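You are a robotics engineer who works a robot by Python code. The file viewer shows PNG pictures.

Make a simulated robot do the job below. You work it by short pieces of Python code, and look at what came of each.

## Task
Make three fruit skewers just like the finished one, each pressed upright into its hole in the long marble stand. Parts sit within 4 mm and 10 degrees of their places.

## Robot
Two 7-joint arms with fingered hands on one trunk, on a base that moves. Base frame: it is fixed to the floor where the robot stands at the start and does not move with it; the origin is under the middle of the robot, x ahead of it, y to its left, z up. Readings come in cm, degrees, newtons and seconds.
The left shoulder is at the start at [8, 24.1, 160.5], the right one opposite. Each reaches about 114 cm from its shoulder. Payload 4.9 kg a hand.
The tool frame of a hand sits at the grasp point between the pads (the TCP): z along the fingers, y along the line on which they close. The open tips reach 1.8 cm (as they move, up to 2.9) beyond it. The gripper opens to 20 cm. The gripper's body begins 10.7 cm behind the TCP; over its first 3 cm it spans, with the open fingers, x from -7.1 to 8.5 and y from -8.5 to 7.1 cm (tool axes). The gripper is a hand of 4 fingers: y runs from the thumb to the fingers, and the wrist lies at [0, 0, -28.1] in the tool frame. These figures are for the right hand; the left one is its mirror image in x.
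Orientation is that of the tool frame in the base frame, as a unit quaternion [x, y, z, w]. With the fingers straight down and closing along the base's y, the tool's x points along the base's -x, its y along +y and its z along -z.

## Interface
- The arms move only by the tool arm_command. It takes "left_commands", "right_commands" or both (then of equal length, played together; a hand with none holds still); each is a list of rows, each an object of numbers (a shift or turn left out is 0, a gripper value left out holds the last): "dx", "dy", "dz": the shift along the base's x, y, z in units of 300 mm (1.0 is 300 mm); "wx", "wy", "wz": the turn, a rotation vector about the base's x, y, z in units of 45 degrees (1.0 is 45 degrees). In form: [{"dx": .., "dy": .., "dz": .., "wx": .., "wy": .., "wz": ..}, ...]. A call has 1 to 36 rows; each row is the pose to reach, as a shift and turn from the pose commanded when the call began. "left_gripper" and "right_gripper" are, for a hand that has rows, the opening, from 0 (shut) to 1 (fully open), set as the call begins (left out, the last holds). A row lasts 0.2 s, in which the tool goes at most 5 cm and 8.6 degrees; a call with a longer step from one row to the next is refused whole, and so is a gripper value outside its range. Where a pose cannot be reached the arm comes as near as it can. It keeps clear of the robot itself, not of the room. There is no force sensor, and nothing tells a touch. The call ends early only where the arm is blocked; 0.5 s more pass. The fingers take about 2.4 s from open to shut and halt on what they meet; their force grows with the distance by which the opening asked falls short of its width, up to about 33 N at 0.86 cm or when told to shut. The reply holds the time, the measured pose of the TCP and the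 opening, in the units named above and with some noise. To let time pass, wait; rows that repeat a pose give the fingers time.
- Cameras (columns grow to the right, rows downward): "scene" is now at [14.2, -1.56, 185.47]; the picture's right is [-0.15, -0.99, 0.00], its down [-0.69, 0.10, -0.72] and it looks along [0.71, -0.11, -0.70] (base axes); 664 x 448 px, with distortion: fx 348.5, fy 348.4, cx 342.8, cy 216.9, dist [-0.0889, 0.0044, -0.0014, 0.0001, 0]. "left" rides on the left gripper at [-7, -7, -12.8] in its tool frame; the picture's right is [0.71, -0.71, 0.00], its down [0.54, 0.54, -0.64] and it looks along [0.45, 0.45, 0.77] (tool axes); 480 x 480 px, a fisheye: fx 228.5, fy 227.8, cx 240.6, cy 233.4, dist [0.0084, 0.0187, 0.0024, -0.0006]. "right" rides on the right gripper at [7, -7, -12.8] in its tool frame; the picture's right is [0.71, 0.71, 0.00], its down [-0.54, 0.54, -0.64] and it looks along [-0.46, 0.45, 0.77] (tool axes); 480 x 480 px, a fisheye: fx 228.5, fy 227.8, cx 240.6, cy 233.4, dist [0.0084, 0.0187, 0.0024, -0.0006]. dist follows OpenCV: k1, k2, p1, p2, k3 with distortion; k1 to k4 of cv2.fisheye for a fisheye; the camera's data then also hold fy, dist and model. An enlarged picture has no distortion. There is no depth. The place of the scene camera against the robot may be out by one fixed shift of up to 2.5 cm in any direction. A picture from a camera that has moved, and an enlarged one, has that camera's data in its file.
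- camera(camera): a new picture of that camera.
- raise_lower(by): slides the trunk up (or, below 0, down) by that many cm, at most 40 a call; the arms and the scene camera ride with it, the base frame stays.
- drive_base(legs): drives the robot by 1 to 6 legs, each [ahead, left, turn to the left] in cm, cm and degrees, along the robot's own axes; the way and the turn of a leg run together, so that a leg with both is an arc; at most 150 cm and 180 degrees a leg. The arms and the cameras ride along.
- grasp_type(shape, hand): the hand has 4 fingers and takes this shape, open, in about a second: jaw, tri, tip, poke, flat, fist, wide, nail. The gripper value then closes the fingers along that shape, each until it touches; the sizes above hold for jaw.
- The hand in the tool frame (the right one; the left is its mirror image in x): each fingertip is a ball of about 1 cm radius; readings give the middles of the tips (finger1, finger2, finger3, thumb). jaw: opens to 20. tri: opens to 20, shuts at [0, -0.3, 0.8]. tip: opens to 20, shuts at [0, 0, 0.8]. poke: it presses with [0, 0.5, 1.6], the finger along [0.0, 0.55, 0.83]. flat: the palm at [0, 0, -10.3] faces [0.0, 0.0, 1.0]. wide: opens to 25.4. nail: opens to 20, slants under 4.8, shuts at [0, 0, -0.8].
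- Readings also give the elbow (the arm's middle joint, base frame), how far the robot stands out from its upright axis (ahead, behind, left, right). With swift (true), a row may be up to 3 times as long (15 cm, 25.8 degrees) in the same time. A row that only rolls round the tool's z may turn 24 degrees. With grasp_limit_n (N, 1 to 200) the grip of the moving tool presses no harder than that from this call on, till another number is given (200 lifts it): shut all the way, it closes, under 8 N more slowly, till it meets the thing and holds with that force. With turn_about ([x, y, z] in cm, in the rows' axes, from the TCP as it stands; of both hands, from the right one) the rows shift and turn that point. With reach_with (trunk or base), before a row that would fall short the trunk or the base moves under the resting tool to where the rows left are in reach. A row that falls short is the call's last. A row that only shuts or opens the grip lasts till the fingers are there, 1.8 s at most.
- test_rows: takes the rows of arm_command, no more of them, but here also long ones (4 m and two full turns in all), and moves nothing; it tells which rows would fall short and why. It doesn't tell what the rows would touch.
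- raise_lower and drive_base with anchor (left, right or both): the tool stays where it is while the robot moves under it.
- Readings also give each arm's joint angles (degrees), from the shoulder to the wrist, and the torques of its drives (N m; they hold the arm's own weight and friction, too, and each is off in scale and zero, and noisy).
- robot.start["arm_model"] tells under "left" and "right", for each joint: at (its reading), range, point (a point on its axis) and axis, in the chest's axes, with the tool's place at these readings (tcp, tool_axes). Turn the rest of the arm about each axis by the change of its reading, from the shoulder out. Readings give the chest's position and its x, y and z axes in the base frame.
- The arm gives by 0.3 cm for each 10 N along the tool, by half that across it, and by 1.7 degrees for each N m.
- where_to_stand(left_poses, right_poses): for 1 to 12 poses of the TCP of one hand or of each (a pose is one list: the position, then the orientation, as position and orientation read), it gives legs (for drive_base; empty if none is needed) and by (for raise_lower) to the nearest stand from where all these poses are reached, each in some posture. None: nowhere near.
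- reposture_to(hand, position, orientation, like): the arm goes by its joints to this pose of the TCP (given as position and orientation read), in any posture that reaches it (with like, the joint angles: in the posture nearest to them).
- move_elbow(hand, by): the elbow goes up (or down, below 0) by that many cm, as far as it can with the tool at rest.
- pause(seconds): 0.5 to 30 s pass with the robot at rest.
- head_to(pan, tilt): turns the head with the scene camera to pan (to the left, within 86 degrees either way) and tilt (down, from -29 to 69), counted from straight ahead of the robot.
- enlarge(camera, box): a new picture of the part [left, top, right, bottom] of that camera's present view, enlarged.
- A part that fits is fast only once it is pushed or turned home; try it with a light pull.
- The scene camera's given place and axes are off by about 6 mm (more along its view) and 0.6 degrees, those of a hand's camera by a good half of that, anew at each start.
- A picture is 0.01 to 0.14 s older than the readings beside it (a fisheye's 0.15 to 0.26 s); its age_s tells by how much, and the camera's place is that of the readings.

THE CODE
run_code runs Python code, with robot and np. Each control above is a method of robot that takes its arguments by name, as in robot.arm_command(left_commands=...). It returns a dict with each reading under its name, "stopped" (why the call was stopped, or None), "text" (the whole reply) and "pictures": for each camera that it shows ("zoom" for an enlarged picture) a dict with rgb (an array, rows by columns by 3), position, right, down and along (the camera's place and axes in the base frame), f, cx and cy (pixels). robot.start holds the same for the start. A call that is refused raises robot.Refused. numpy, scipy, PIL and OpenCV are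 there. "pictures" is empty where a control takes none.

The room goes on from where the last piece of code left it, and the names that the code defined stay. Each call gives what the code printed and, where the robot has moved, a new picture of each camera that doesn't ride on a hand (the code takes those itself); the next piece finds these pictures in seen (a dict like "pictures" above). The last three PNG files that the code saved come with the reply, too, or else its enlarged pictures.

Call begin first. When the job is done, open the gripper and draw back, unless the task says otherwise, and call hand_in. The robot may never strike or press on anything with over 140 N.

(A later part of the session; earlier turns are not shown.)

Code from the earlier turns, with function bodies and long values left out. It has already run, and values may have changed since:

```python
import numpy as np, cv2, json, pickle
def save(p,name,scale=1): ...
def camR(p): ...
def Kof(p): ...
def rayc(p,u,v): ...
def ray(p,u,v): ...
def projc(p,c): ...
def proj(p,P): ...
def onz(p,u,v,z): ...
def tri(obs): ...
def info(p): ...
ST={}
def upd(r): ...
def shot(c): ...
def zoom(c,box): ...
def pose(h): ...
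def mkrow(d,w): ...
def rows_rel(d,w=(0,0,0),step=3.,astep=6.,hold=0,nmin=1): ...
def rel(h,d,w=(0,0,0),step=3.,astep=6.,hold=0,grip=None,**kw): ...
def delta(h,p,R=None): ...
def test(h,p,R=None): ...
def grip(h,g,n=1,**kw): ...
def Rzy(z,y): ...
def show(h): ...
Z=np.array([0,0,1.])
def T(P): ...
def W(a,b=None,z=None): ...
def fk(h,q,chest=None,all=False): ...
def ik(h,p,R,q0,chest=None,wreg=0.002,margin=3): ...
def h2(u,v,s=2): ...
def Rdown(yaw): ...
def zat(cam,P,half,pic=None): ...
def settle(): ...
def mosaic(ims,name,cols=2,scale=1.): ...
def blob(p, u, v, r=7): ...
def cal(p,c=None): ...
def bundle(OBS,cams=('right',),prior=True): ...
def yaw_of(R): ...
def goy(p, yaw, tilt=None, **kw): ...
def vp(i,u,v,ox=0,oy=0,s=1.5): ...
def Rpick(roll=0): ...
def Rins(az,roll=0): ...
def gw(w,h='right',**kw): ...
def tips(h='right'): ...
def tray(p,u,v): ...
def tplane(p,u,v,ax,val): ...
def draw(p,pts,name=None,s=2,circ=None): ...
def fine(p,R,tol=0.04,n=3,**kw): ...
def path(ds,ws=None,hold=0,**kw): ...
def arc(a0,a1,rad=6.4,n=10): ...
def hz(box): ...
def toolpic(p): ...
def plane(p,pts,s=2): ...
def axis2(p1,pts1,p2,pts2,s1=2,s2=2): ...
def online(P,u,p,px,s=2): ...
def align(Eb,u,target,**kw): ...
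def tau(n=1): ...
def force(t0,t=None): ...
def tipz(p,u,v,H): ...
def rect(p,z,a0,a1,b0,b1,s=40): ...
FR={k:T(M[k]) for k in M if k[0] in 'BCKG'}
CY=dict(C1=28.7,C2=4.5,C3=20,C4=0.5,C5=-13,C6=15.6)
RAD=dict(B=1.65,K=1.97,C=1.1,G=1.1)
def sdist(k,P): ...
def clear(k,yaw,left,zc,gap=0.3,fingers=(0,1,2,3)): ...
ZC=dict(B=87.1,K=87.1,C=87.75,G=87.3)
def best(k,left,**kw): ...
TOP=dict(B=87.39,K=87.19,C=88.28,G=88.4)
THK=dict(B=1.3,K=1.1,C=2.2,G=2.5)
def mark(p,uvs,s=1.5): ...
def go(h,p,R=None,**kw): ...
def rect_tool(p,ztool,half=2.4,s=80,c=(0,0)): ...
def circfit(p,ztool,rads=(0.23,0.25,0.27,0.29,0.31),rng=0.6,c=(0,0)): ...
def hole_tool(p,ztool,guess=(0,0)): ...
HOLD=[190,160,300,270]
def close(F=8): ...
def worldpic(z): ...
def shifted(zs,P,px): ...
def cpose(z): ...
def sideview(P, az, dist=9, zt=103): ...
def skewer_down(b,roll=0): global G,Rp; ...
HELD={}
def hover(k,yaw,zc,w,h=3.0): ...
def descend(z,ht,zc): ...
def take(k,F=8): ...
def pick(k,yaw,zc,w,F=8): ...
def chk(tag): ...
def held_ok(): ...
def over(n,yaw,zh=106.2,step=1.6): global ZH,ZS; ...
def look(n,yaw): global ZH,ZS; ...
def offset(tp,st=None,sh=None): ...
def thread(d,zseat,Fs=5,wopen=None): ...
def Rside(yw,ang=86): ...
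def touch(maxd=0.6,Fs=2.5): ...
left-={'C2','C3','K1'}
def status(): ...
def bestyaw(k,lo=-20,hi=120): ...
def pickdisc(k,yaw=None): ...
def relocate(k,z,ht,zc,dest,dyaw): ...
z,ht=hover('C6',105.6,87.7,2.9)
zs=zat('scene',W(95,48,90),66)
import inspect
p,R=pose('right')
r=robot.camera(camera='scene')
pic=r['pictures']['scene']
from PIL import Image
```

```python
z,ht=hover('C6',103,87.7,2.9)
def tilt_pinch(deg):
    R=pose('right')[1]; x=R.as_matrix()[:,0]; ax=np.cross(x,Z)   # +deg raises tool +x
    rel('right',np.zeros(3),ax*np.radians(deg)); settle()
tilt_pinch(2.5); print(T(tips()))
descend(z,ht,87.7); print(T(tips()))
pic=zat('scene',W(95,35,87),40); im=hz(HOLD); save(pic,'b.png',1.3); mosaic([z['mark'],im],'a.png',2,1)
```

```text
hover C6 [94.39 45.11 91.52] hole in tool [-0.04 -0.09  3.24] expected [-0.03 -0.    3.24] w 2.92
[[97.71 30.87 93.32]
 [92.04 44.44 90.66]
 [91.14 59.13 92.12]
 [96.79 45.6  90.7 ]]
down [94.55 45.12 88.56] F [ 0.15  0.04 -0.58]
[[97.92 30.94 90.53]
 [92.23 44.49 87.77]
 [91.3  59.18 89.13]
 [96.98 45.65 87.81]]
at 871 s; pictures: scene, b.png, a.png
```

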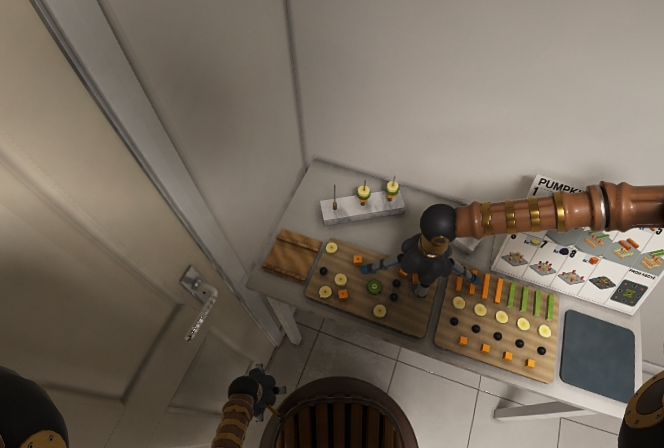

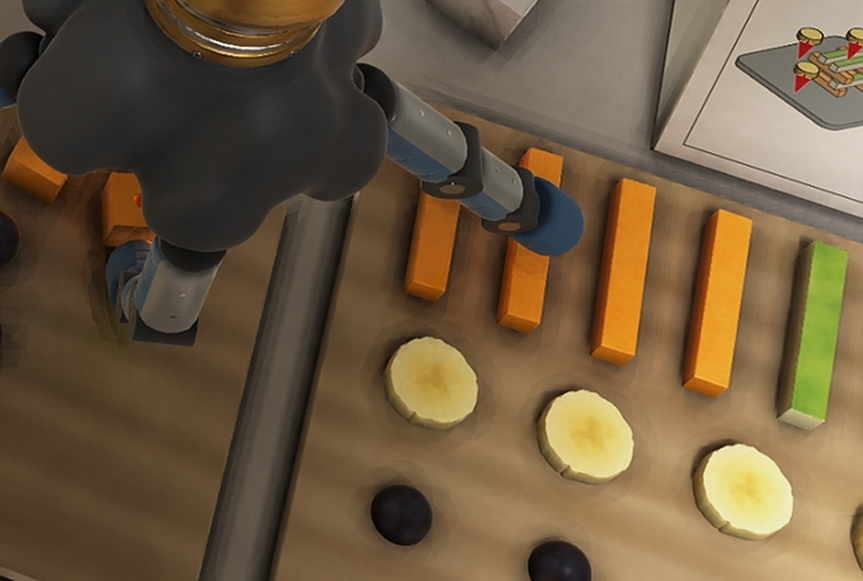

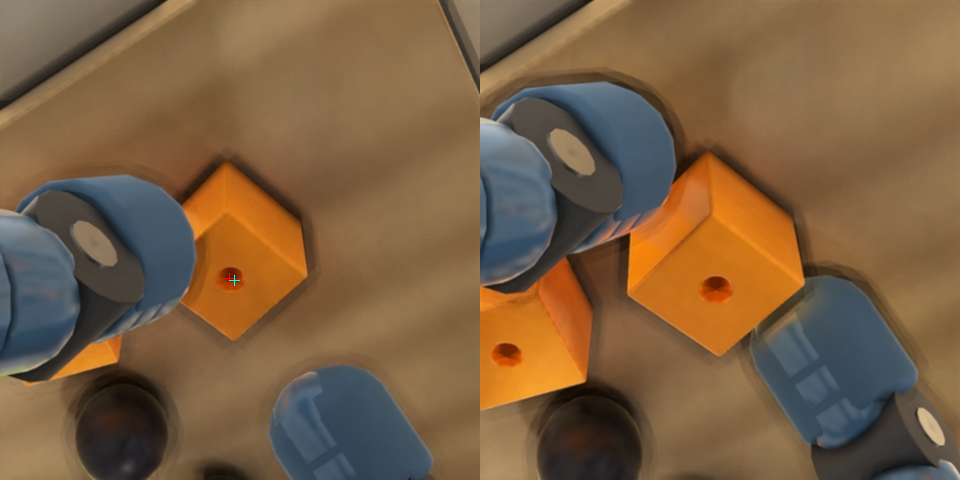

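```python
def relocate2(k,dest,dyaw,w=1.92):
    gw(w); settle(); print(ST['right_width'],T(tips())); ims=[hz(HOLD)]
    rel('right',Z*1.8,step=0.4); settle(); ims.append(hz(HOLD))
    d=W(*(np.array(dest)-FR[k][:2]),0); rel('right',d,Z*np.radians(dyaw),step=1,astep=3); settle(); ims.append(hz(HOLD))
    rel('right',-Z*1.4,step=0.4); settle(); t0=tau(2); rel('right',-Z*0.42,step=0.15); settle(); print('set down',T(pose('right')[0]),force(t0),T(tips()))
    gw(3.0); rel('right',Z*4,step=1.2); settle(); ims.append(hz([190,130,300,240])); mosaic(ims,'a.png',4,0.8)
    FR[k][:2]=dest; CY[k]+=dyaw
relocate2('C6',(87,43.5),0)
save(zat('scene',W(90,45,87),60),'b.png',1.3)
```

```text
2.19 [[97.4  32.58 89.12]
 [92.85 44.68 87.91]
 [91.91 56.66 87.53]
 [96.42 45.5  87.86]]
set down [86.94 43.66 88.48] [ 0.13 -0.18 -0.07] [[89.74 31.72 88.65]
 [85.23 43.22 87.83]
 [84.32 54.94 87.36]
 [88.8  44.04 87.78]]
at 885 s; pictures: scene, a.png, b.png
```

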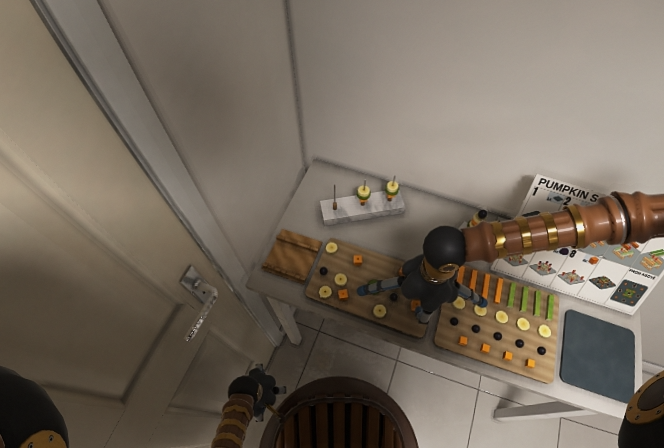

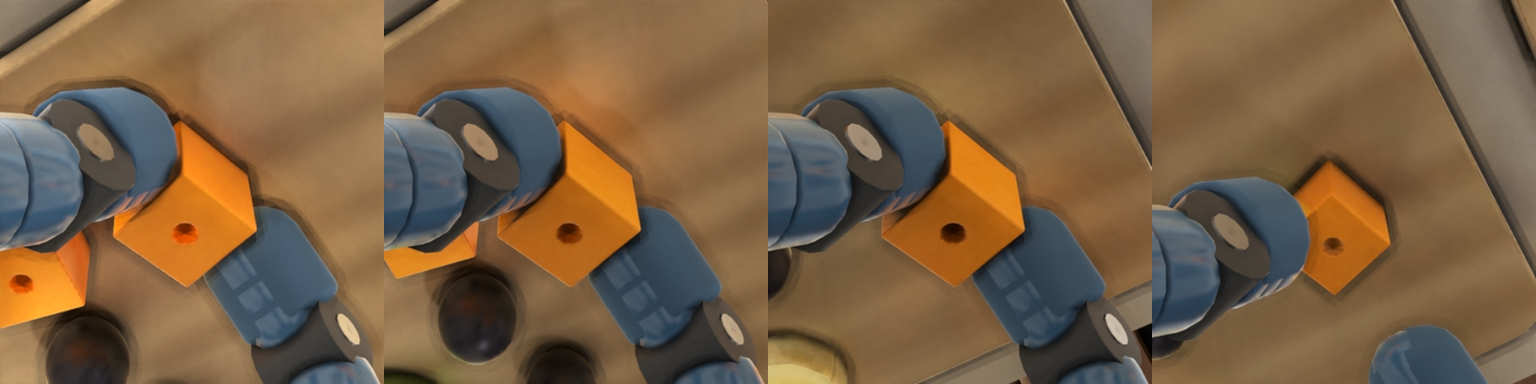

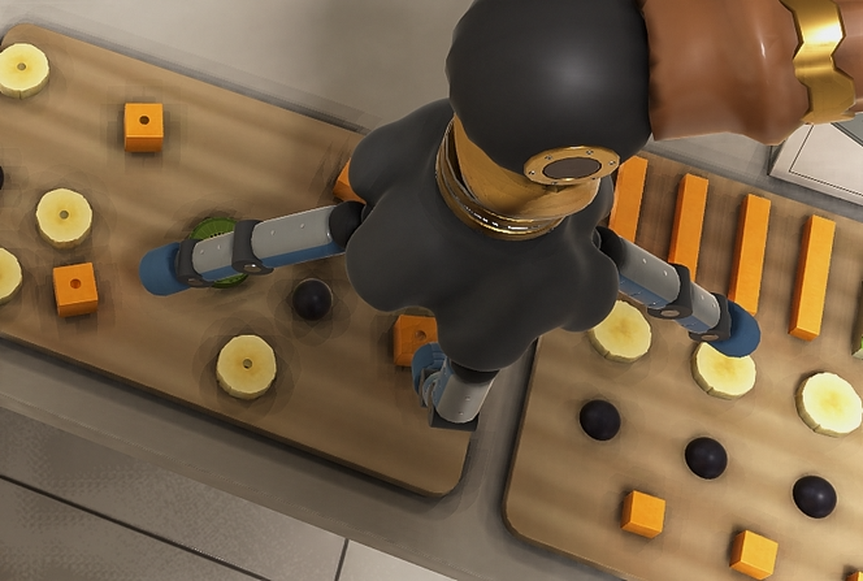

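```python
rel('right',Z*3); settle()
z,ht=hover('C5',-13,87.7,2.9)
assert np.linalg.norm(ht[:2])<0.45
tilt_pinch(3.5); print(T(tips()))
descend(z,ht,87.7); print(T(tips()))
pic=zat('scene',W(90,50,87),50); im=hz(HOLD); save(pic,'b.png',1.3); mosaic([z['mark'],im],'a.png',2,1)
```

```text
hover C5 [95.13 49.07 91.61] hole in tool [-0.08  0.02  3.33] expected [-0.08  0.    3.33] w 2.96
[[ 80.99  52.29  93.65]
 [ 95.67  51.38  90.72]
 [109.54  45.79  91.95]
 [ 94.55  46.6   90.72]]
down [95.21 49.   88.53] F [ 0.4   0.22 -0.72]
[[ 81.03  52.31  90.68]
 [ 95.72  51.4   87.75]
 [109.58  45.8   88.98]
 [ 94.6   46.62  87.75]]
at 894 s; pictures: scene, b.png, a.png
```

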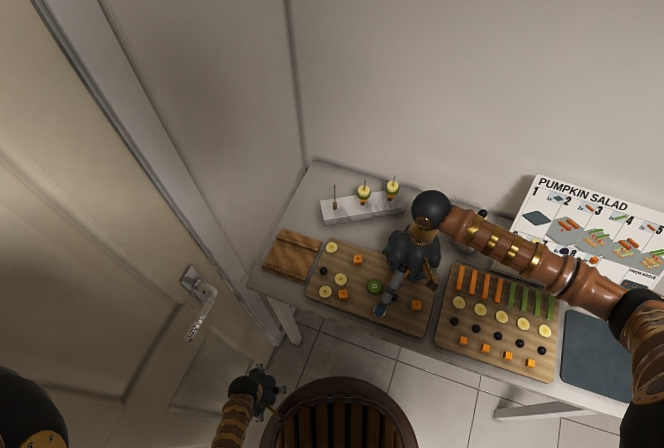

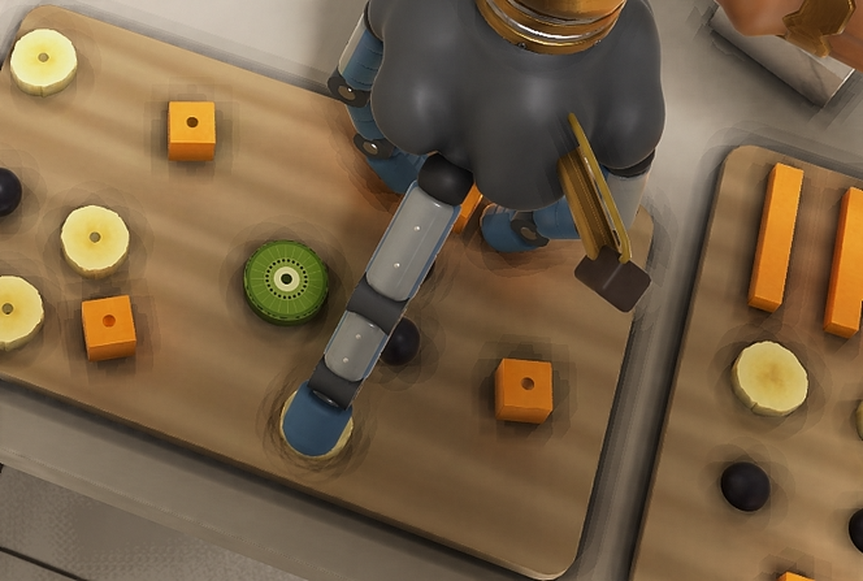

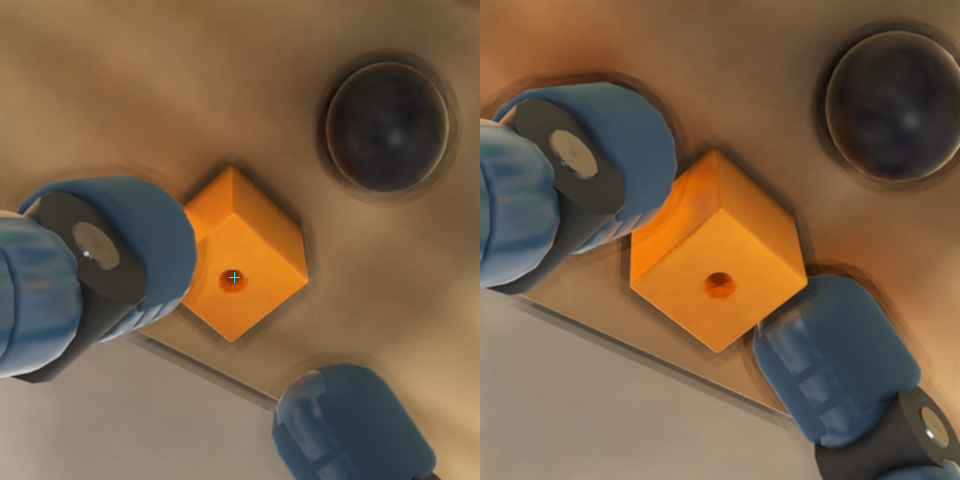

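```python
relocate2('C5',(94.3,43.4),8)
rel('right',Z*3); settle()
save(zat('scene',W(90,50,87),60),'b.png',1.3)
for rem in (['C4','K2','B3'],['C4','K2','B3','B2'],['C4','K2','B3','G1']):
    L=left-set(rem); print(rem)
    for k in sorted(L): print('  ',k,[(round(float(c),2),j,y) for c,j,y in best(k,L)[:2]])
```

```text
2.03 [[ 82.76  51.88  89.17]
 [ 95.57  50.87  87.66]
 [107.79  46.09  87.9 ]
 [ 94.8   47.22  87.72]]
set down [94.35 43.47 88.51] [ 0.11 -0.12  0.98] [[ 81.95  44.58  89.04]
 [ 94.47  45.36  87.66]
 [107.23  42.3   87.7 ]
 [ 94.17  41.64  87.72]]
['C4', 'K2', 'B3']
   B1 [(3.21, 'G1', -40), (3.21, 'G1', -45)]
   B2 [(0.03, 'G1', 65), (0.03, 'C1', -25)]
   B5 [(1.57, 'G3', 20), (1.54, 'G3', 110)]
   C1 [(-0.69, 'B2', 118.7), (-0.77, 'B2', 28.7)]
   C5 [(1.48, 'C6', -95), (0.93, 'C6', 85)]
   C6 [(0.97, 'G3', 105.6), (0.97, 'G3', 15.6)]
   G1 [(1.23, 'B2', -50), (1.18, 'B2', 130)]
   G2 [(0.63, 'G3', -40), (0.62, 'G3', 140)]
   G3 [(0.18, 'G2', 130), (0.15, 'G2', 40)]
['C4', 'K2', 'B3', 'B2']
   B1 [(3.21, 'G1', 50), (3.21, 'G1', 140)]
   B5 [(1.57, 'G3', 20), (1.54, 'G3', 110)]
   C1 [(3.93, 'G1', 118.7), (3.54, 'G1', 28.7)]
   C5 [(1.48, 'C6', -95), (0.93, 'C6', 85)]
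   C6 [(0.97, 'G3', 105.6), (0.97, 'G3', 15.6)]
   G1 [(2.58, 'C1', -45), (2.48, 'C1', -40)]
   G2 [(0.63, 'G3', -40), (0.62, 'G3', 140)]
   G3 [(0.18, 'G2', 130), (0.15, 'G2', 40)]
['C4', 'K2', 'B3', 'G1']
   B1 [(4.99, 'B2', -10), (4.86, 'B2', 80)]
   B2 [(0.41, 'C1', 75), (0.41, 'C1', -15)]
   B5 [(1.57, 'G3', 20), (1.54, 'G3', 110)]
   C1 [(-0.69, 'B2', 118.7), (-0.77, 'B2', 28.7)]
   C5 [(1.48, 'C6', -95), (0.93, 'C6', 85)]
   C6 [(0.97, 'G3', 105.6), (0.97, 'G3', 15.6)]
   G2 [(0.63, 'G3', -40), (0.62, 'G3', 140)]
   G3 [(0.18, 'G2', 130), (0.15, 'G2', 40)]
at 910 s; pictures: scene, a.png, b.png
```

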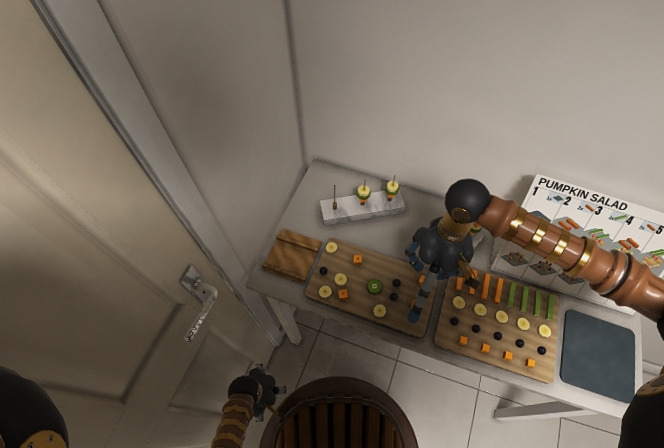

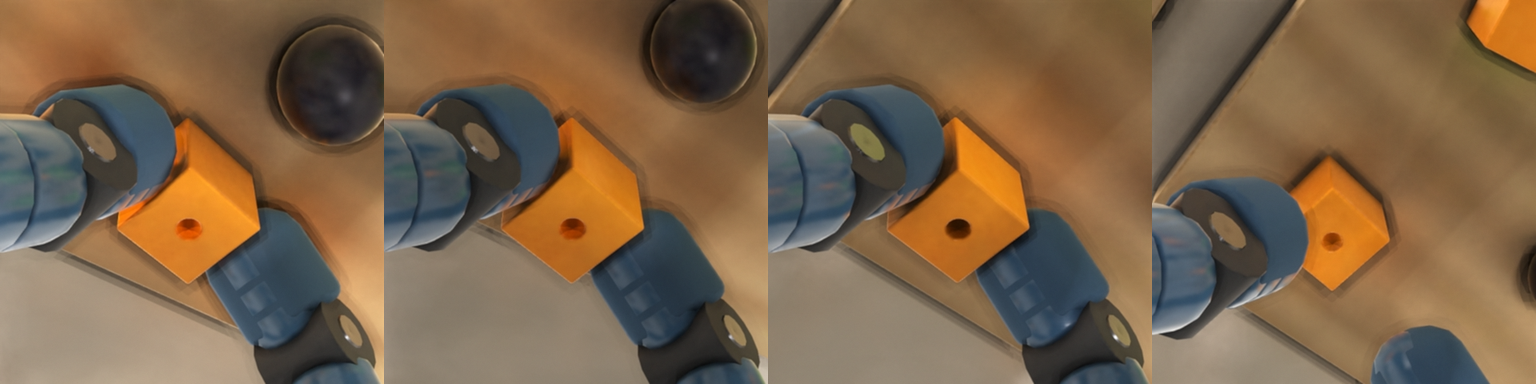

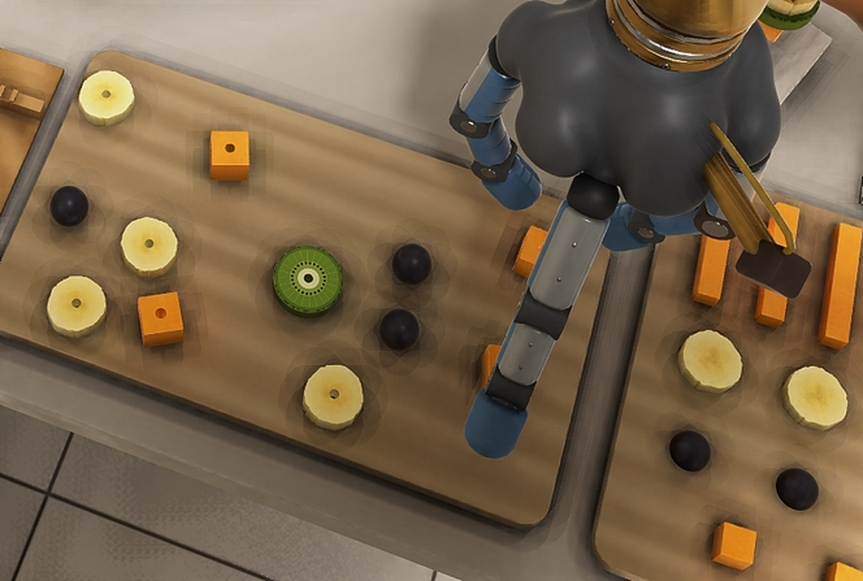

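```python
rel('right',Z*3); goy(W(88,54,100),10); settle()
upd(robot.grasp_type(shape='jaw',hand='right')); gw(2.9); settle(); print(ST['right_width'],ST['right_fingertips'])
z,ht=hover('C4',CY['C4'],87.3,2.9)
def cubeyaw(z,ztool,ht):
    im,g=rect_tool(z,ztool,2.0,80,ht[:2]); return im
im=cubeyaw(z,ht[2],ht); Image.fromarray(im).resize((640,640)).save('b.png'); mosaic([z['mark']],'a.png',1,1.3)
```

```text
3.03 [[2.46, -0.04, 0.81], [0.0, 2.42, 0.75], [-2.36, 0.03, 0.75], [0.07, -2.48, 0.83]]
hover C4 [94.08 61.91 91.07] hole in tool [-0.04  0.19  2.79] expected [0.04 0.11 2.79] w 3.03
at 921 s; pictures: scene, b.png, a.png
```

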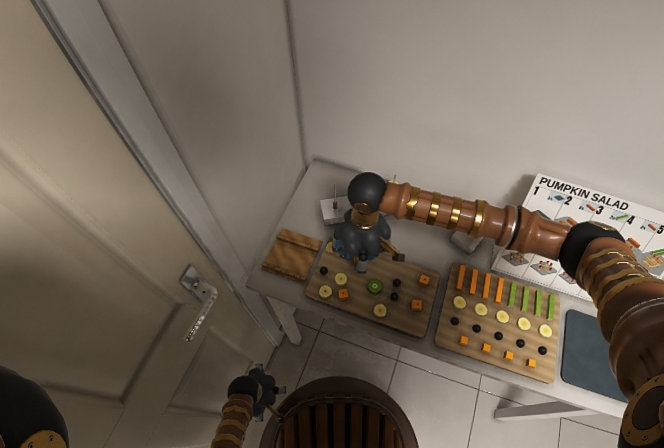

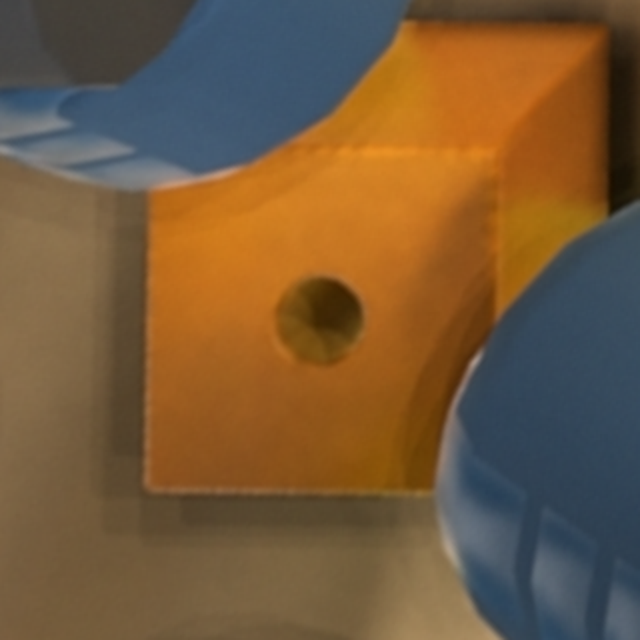

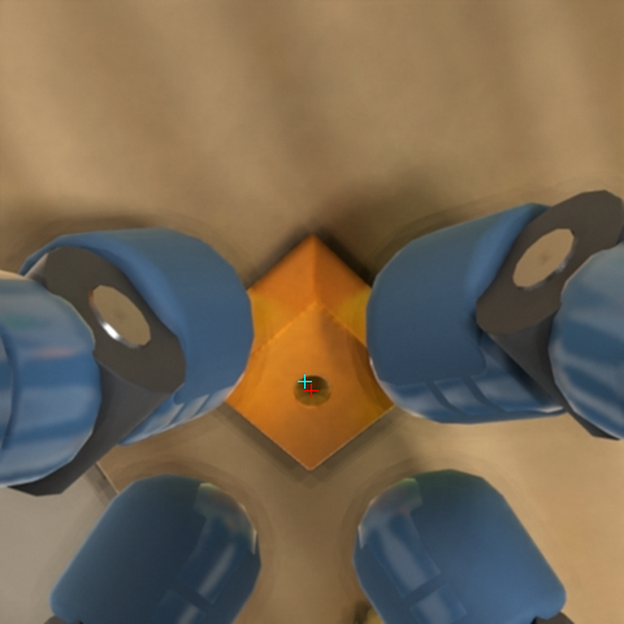

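```python
def grabcube(k,z,ht):
    descend(z,ht,87.35); z0,zz=touch(); assert 87.8<zz<88.3
    gw(1.85); settle(); zt=zz-88.28+0.03
    h0=hole_tool(hz(HOLD),zt)[0]; rel('right',Z*0.9,step=0.15); upd(robot.pause(seconds=1.5)); z2=hz(HOLD); h1,b=hole_tool(z2,zt)
    print('closed',h0,'lifted',h1,ST['right_width'],ST['right_fingertips']); mosaic([z['mark'],z0,mark(z2,[(b,'cyan')],1)],'a.png',3,1)
    assert np.linalg.norm(h1-h0)<0.13
    HELD.update(k=k,ztop=zt,zbot=zt+2.2,ht=h1); left.discard(k); rel('right',Z*2.5,step=1)
grabcube('C4',z,ht)
over(1,31)
```

```text
down [94.04 62.03 88.21] F [ 0.13 -0.03 -0.17]
touch after 2 TCP z 88.18 F [ 0.57 -0.82  4.3 ]
closed [ 0.03  0.08 -0.07] lifted [ 0.07  0.03 -0.07] 1.98 [[1.92, 0.0, 0.81], [0.04, 1.83, 0.77], [-1.87, -0.04, 0.79], [0.07, -1.85, 0.89]]
hole now [ 0.05  0.06 -0.07]
over 1 [107.36  73.9  106.26] w 2.06 tilt [-0.55  0.04 -0.28] expected tip px [462.05 530.23]
at 940 s; pictures: scene, a.png, b.png, c.png
```

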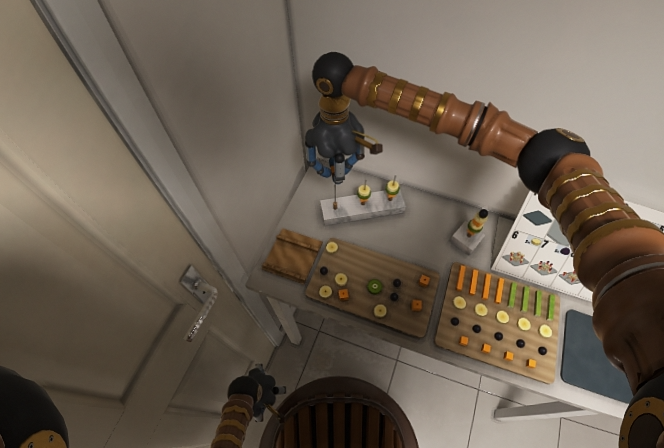

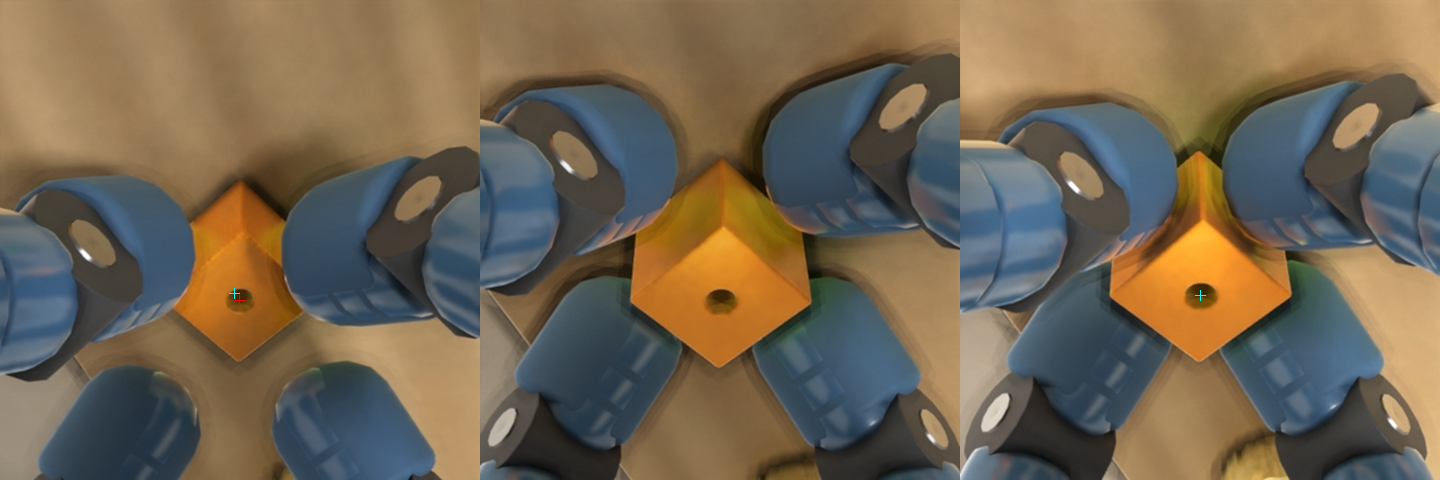

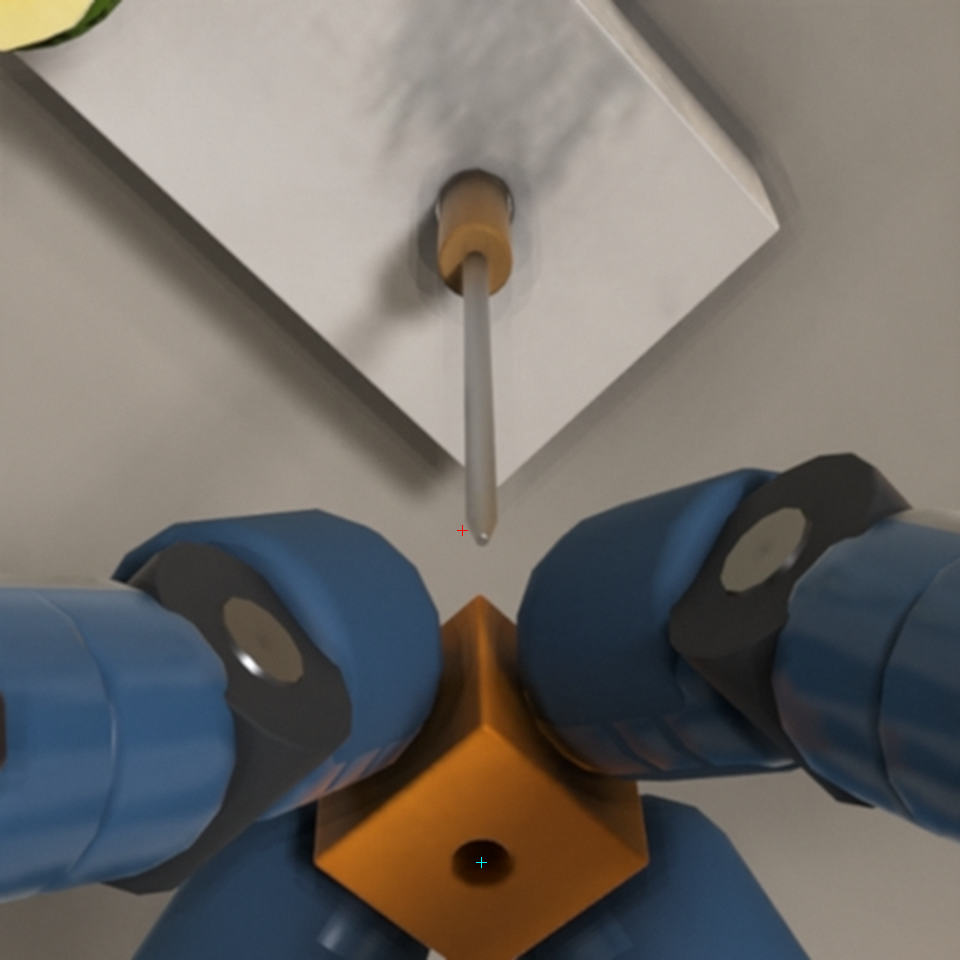

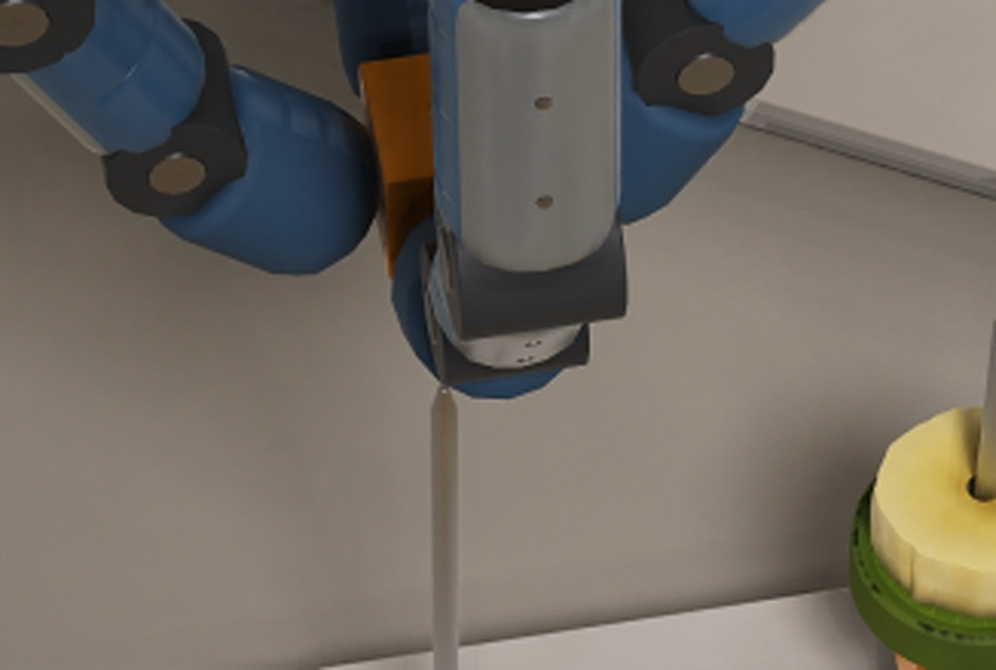

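```python
d=offset((483,540)); thread(d,90.6,8)
```

```text
by height [-0.06  0.18  0.  ]
seated: bottom at 90.5 wanted 90.6 F [-1.94 -0.34 10.55]
at 969 s; pictures: scene, d.png
```

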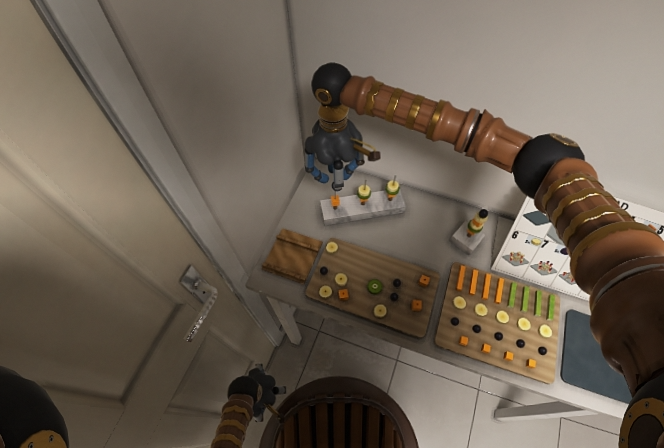

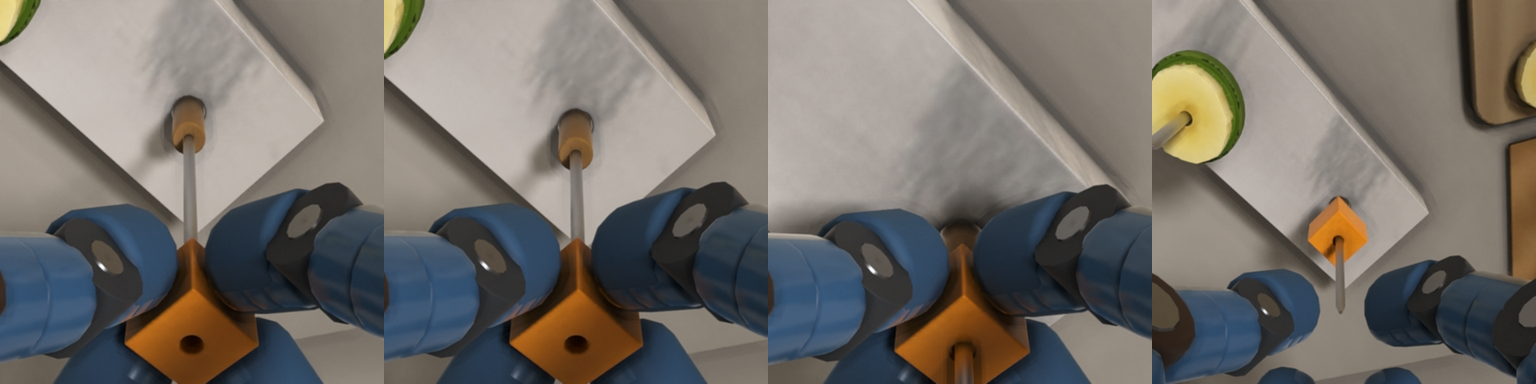

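```python
print(best('K2',left)[:4]); pickdisc('K2',50); over(1,76)
```

```text
[(np.float64(0.6499009722018938), 'G3', -35), (np.float64(0.6169317423344227), 'B5', 50), (np.float64(0.5131590755032565), 'G2', 140), (np.float64(0.5131590755032565), 'G2', -40)]
hover K2 [88.47 55.36 91.19] hole in tool [-0.08  0.06  4.  ] expected [-0.06  0.05  4.  ] w 4.44
down [88.56 55.56 88.21] F [ 0.09 -0.51 -0.56]
touch after 1 TCP z 88.13 F [0.31 0.35 3.  ]
closed [ 0.02 -0.    0.87] lifted [ 0.03 -0.04  0.87] 3.92 [[2.68, 0.09, 0.73], [0.0, 2.66, 0.58], [-2.56, 0.03, 0.75], [0.05, -2.63, 0.74]]
hole now [ 0.06 -0.05  0.87]
over 1 [107.36  74.02 106.32] w 3.82 tilt [-0.1   0.08 -0.21] expected tip px [464.27 511.55]
at 993 s; pictures: scene, a.png, b.png, c.png
```

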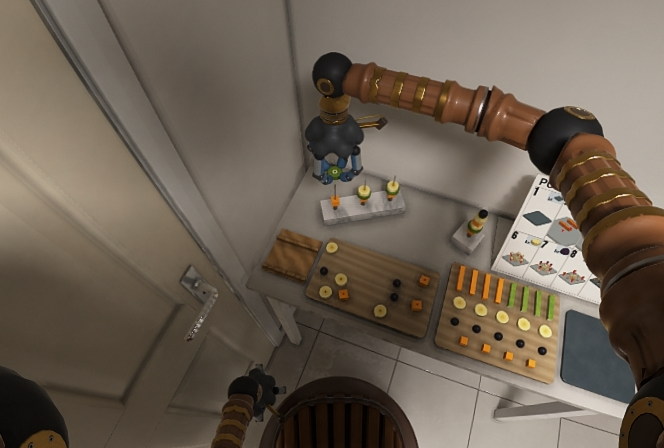

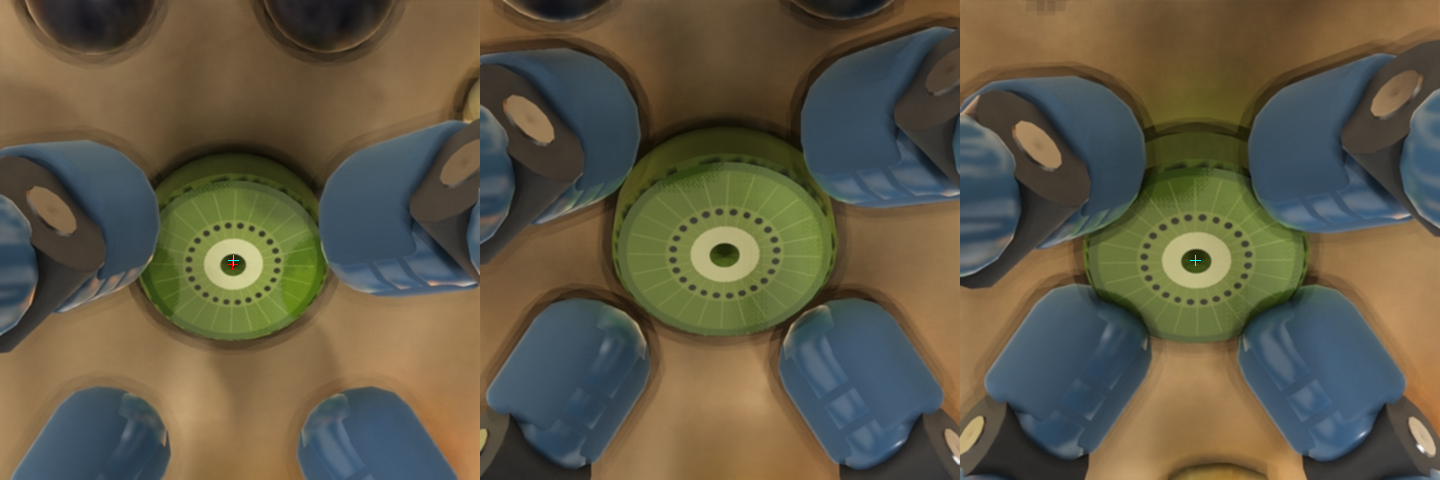

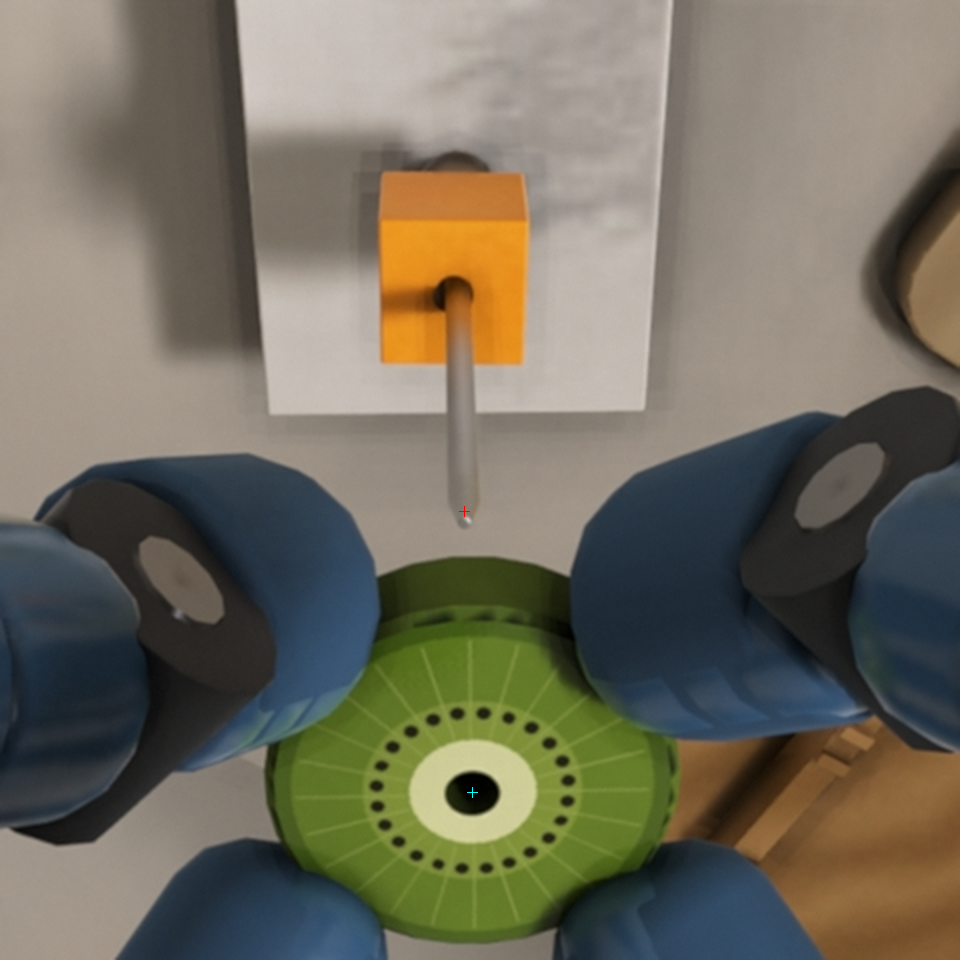

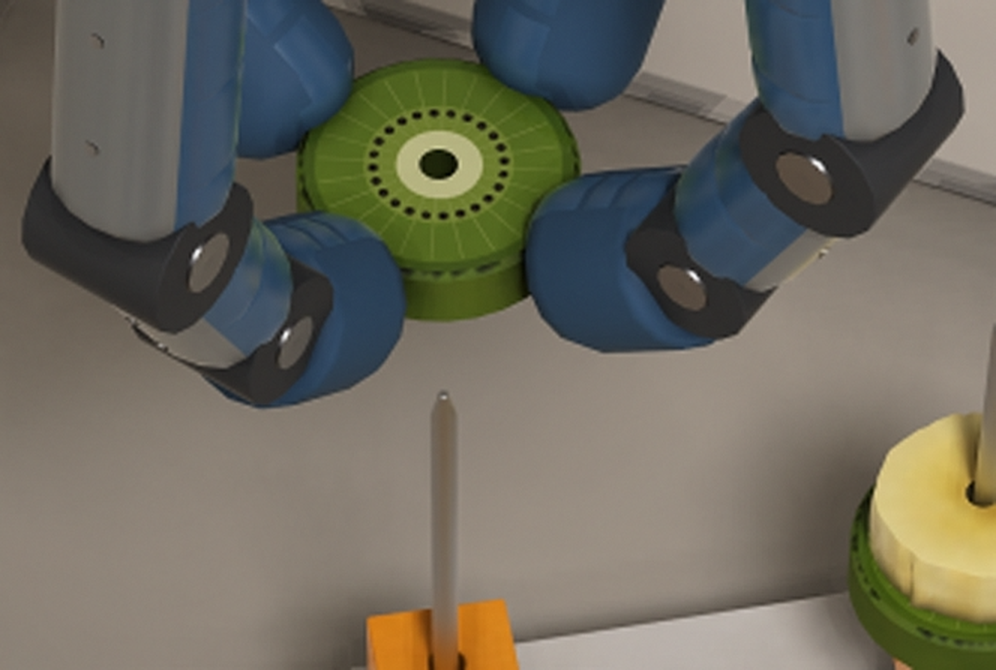

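```python
d=offset((465,522),(444,395),(438,164)); thread(d,92.8,5)
print(best('B3',left)[:5])
```

```text
by height [-0.02  0.07  0.  ]
by two views [ 0.02 -0.02  0.  ] z 100.12 [0.01 0.01]
seated: bottom at 92.89 wanted 92.8 F [-0.1  -0.59  6.03]
[(np.float64(-0.04318835345680383), 'B2', 40), (np.float64(-0.16346617937344077), 'B2', 130), (np.float64(-0.16346617937344077), 'B2', -50), (np.float64(-0.21768378791204768), 'B2', 45), (np.float64(-0.22546827259348778), 'C1', 125)]
at 1016 s; pictures: scene, d.png
```

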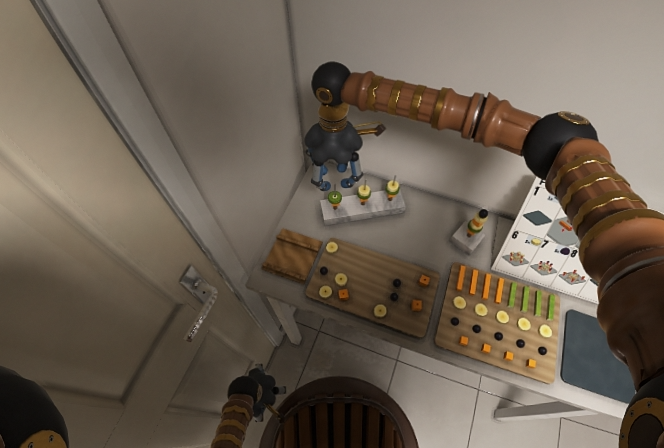

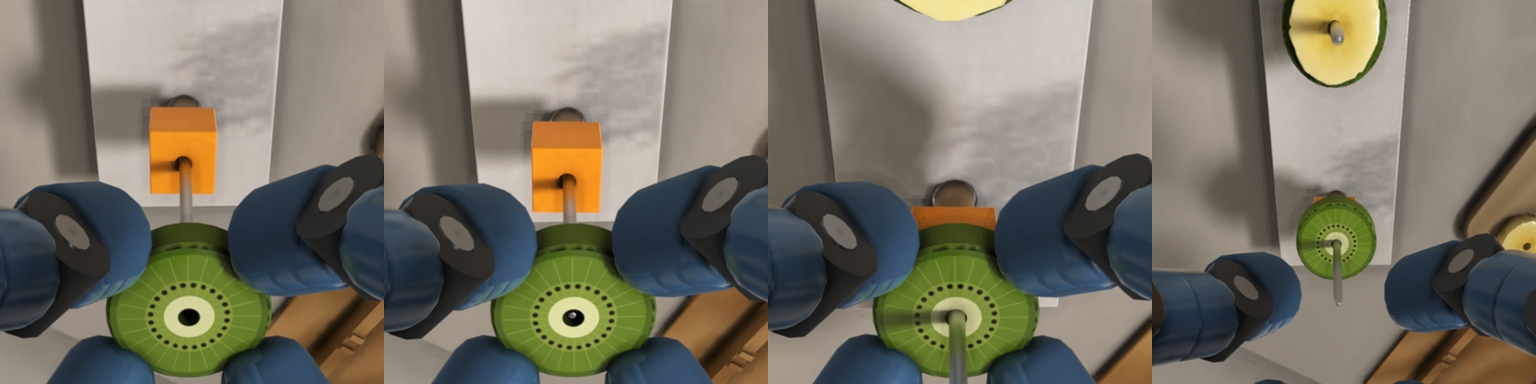

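```python
z,ht=hover('B3',39,87.35,2*1.62+0.5)
F=descend(z,ht,87.9); im=hz([150,100,340,290]); save(im,'b.png',1.6); save(zat('scene',W(84,66,87),25),'c.png',1.3); mosaic([z['mark']],'a.png',1,1)
```

```text
hover B3 [82.5  67.03 91.15] hole in tool [-0.    0.19  3.76] expected [-0.1   0.14  3.76] w 3.73
down [82.38 67.   88.71] F [ 0.29 -0.06  0.43]
at 1023 s; pictures: scene, b.png, c.png, a.png
```

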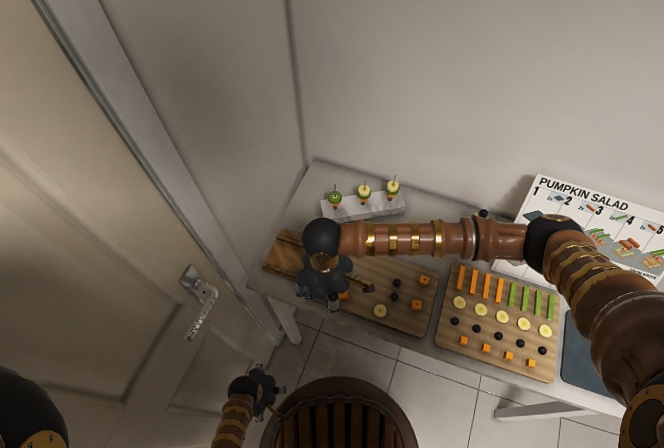

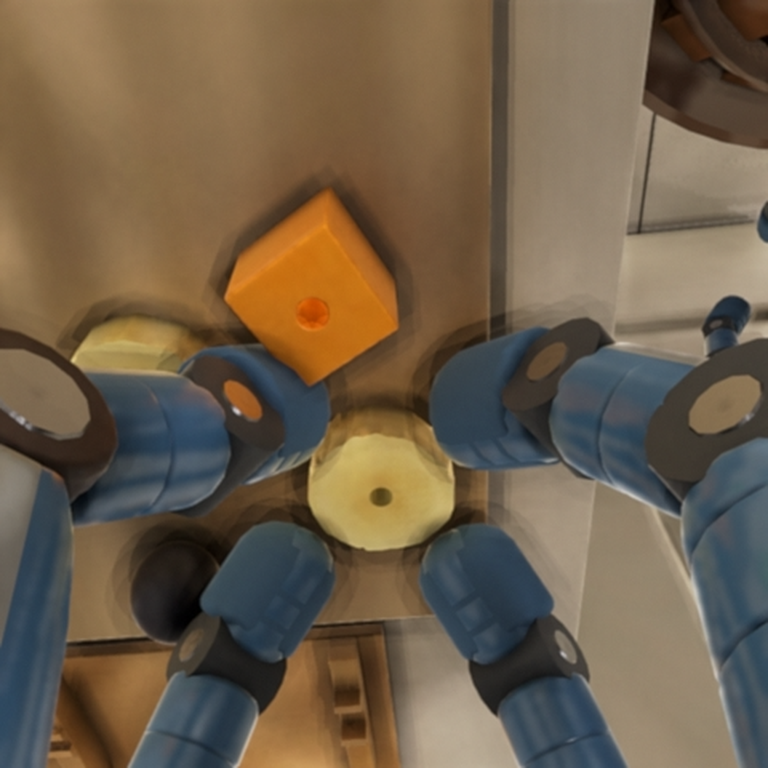

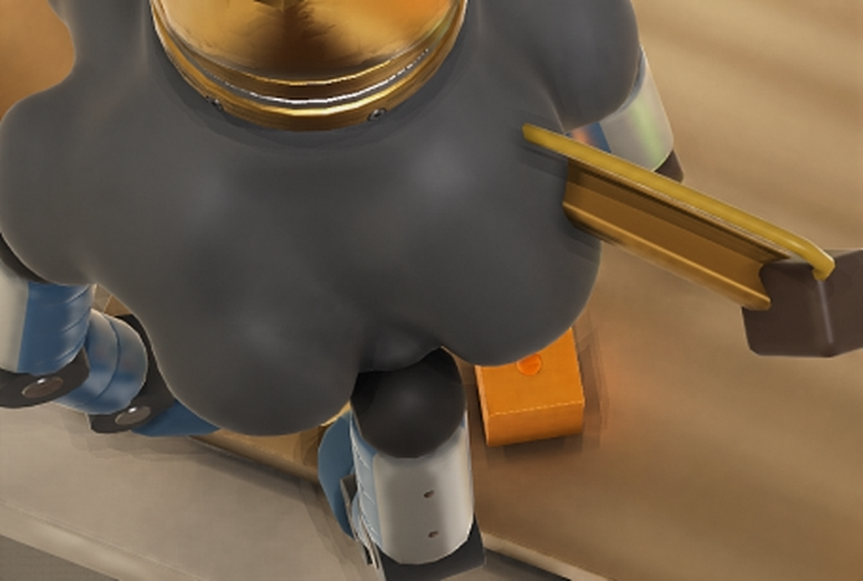

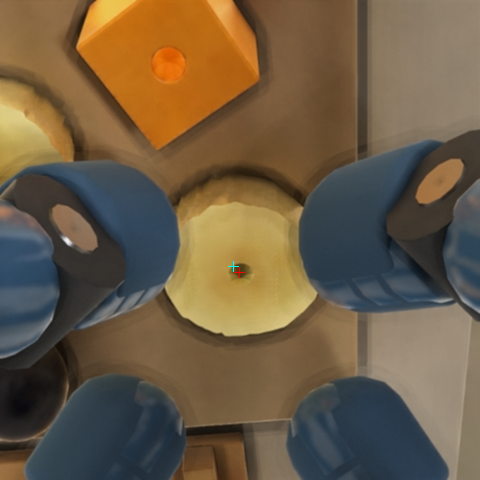

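```python
def finishdisc(k,z):
    D=2*RAD[k[0]]
    z0,zz=touch(); assert 87.8<zz<88.3
    gw(D-0.38); settle(); zt=TOP['K']-TOP[k[0]]+0.87
    h0=hole_tool(hz(HOLD),zt)[0]; rel('right',Z*0.9,step=0.15); upd(robot.pause(seconds=1.5)); z2=hz(HOLD); h1,b=hole_tool(z2,zt)
    print('closed',h0,'lifted',h1,ST['right_width'],ST['right_fingertips']); mosaic([z['mark'],z0,mark(z2,[(b,'cyan')],1)],'a.png',3,1)
    assert np.linalg.norm(h1-h0)<0.13
    HELD.update(k=k,ztop=zt,zbot=zt+THK[k[0]],ht=h1); left.discard(k); rel('right',Z*2.5,step=1)
t0=tau(2); rel('right',-Z*0.5,step=0.12); settle(); F=force(t0); print(F,T(pose('right')[0]),hole_tool(hz(HOLD),0.8)[0])
assert np.linalg.norm(F)<2.5
finishdisc('B3',z); over(1,76)
```

```text
[ 0.15 -0.04  0.05] [82.36 67.36 88.18] [-0.02  0.06  0.8 ]
touch after 2 TCP z 88.2 F [-1.52 -1.49  4.34]
closed [0.03 0.05 0.67] lifted [0.03 0.03 0.67] 3.47 [[2.3, 0.05, 0.59], [0.03, 2.3, 0.63], [-2.23, -0.03, 0.61], [0.05, -2.19, 0.62]]
hole now [0.07 0.08 0.67]
over 1 [107.56  73.92 106.15] w 3.44 tilt [0.12 0.04 0.01] expected tip px [475.85 530.6 ]
at 1042 s; pictures: scene, a.png, b.png, c.png
```

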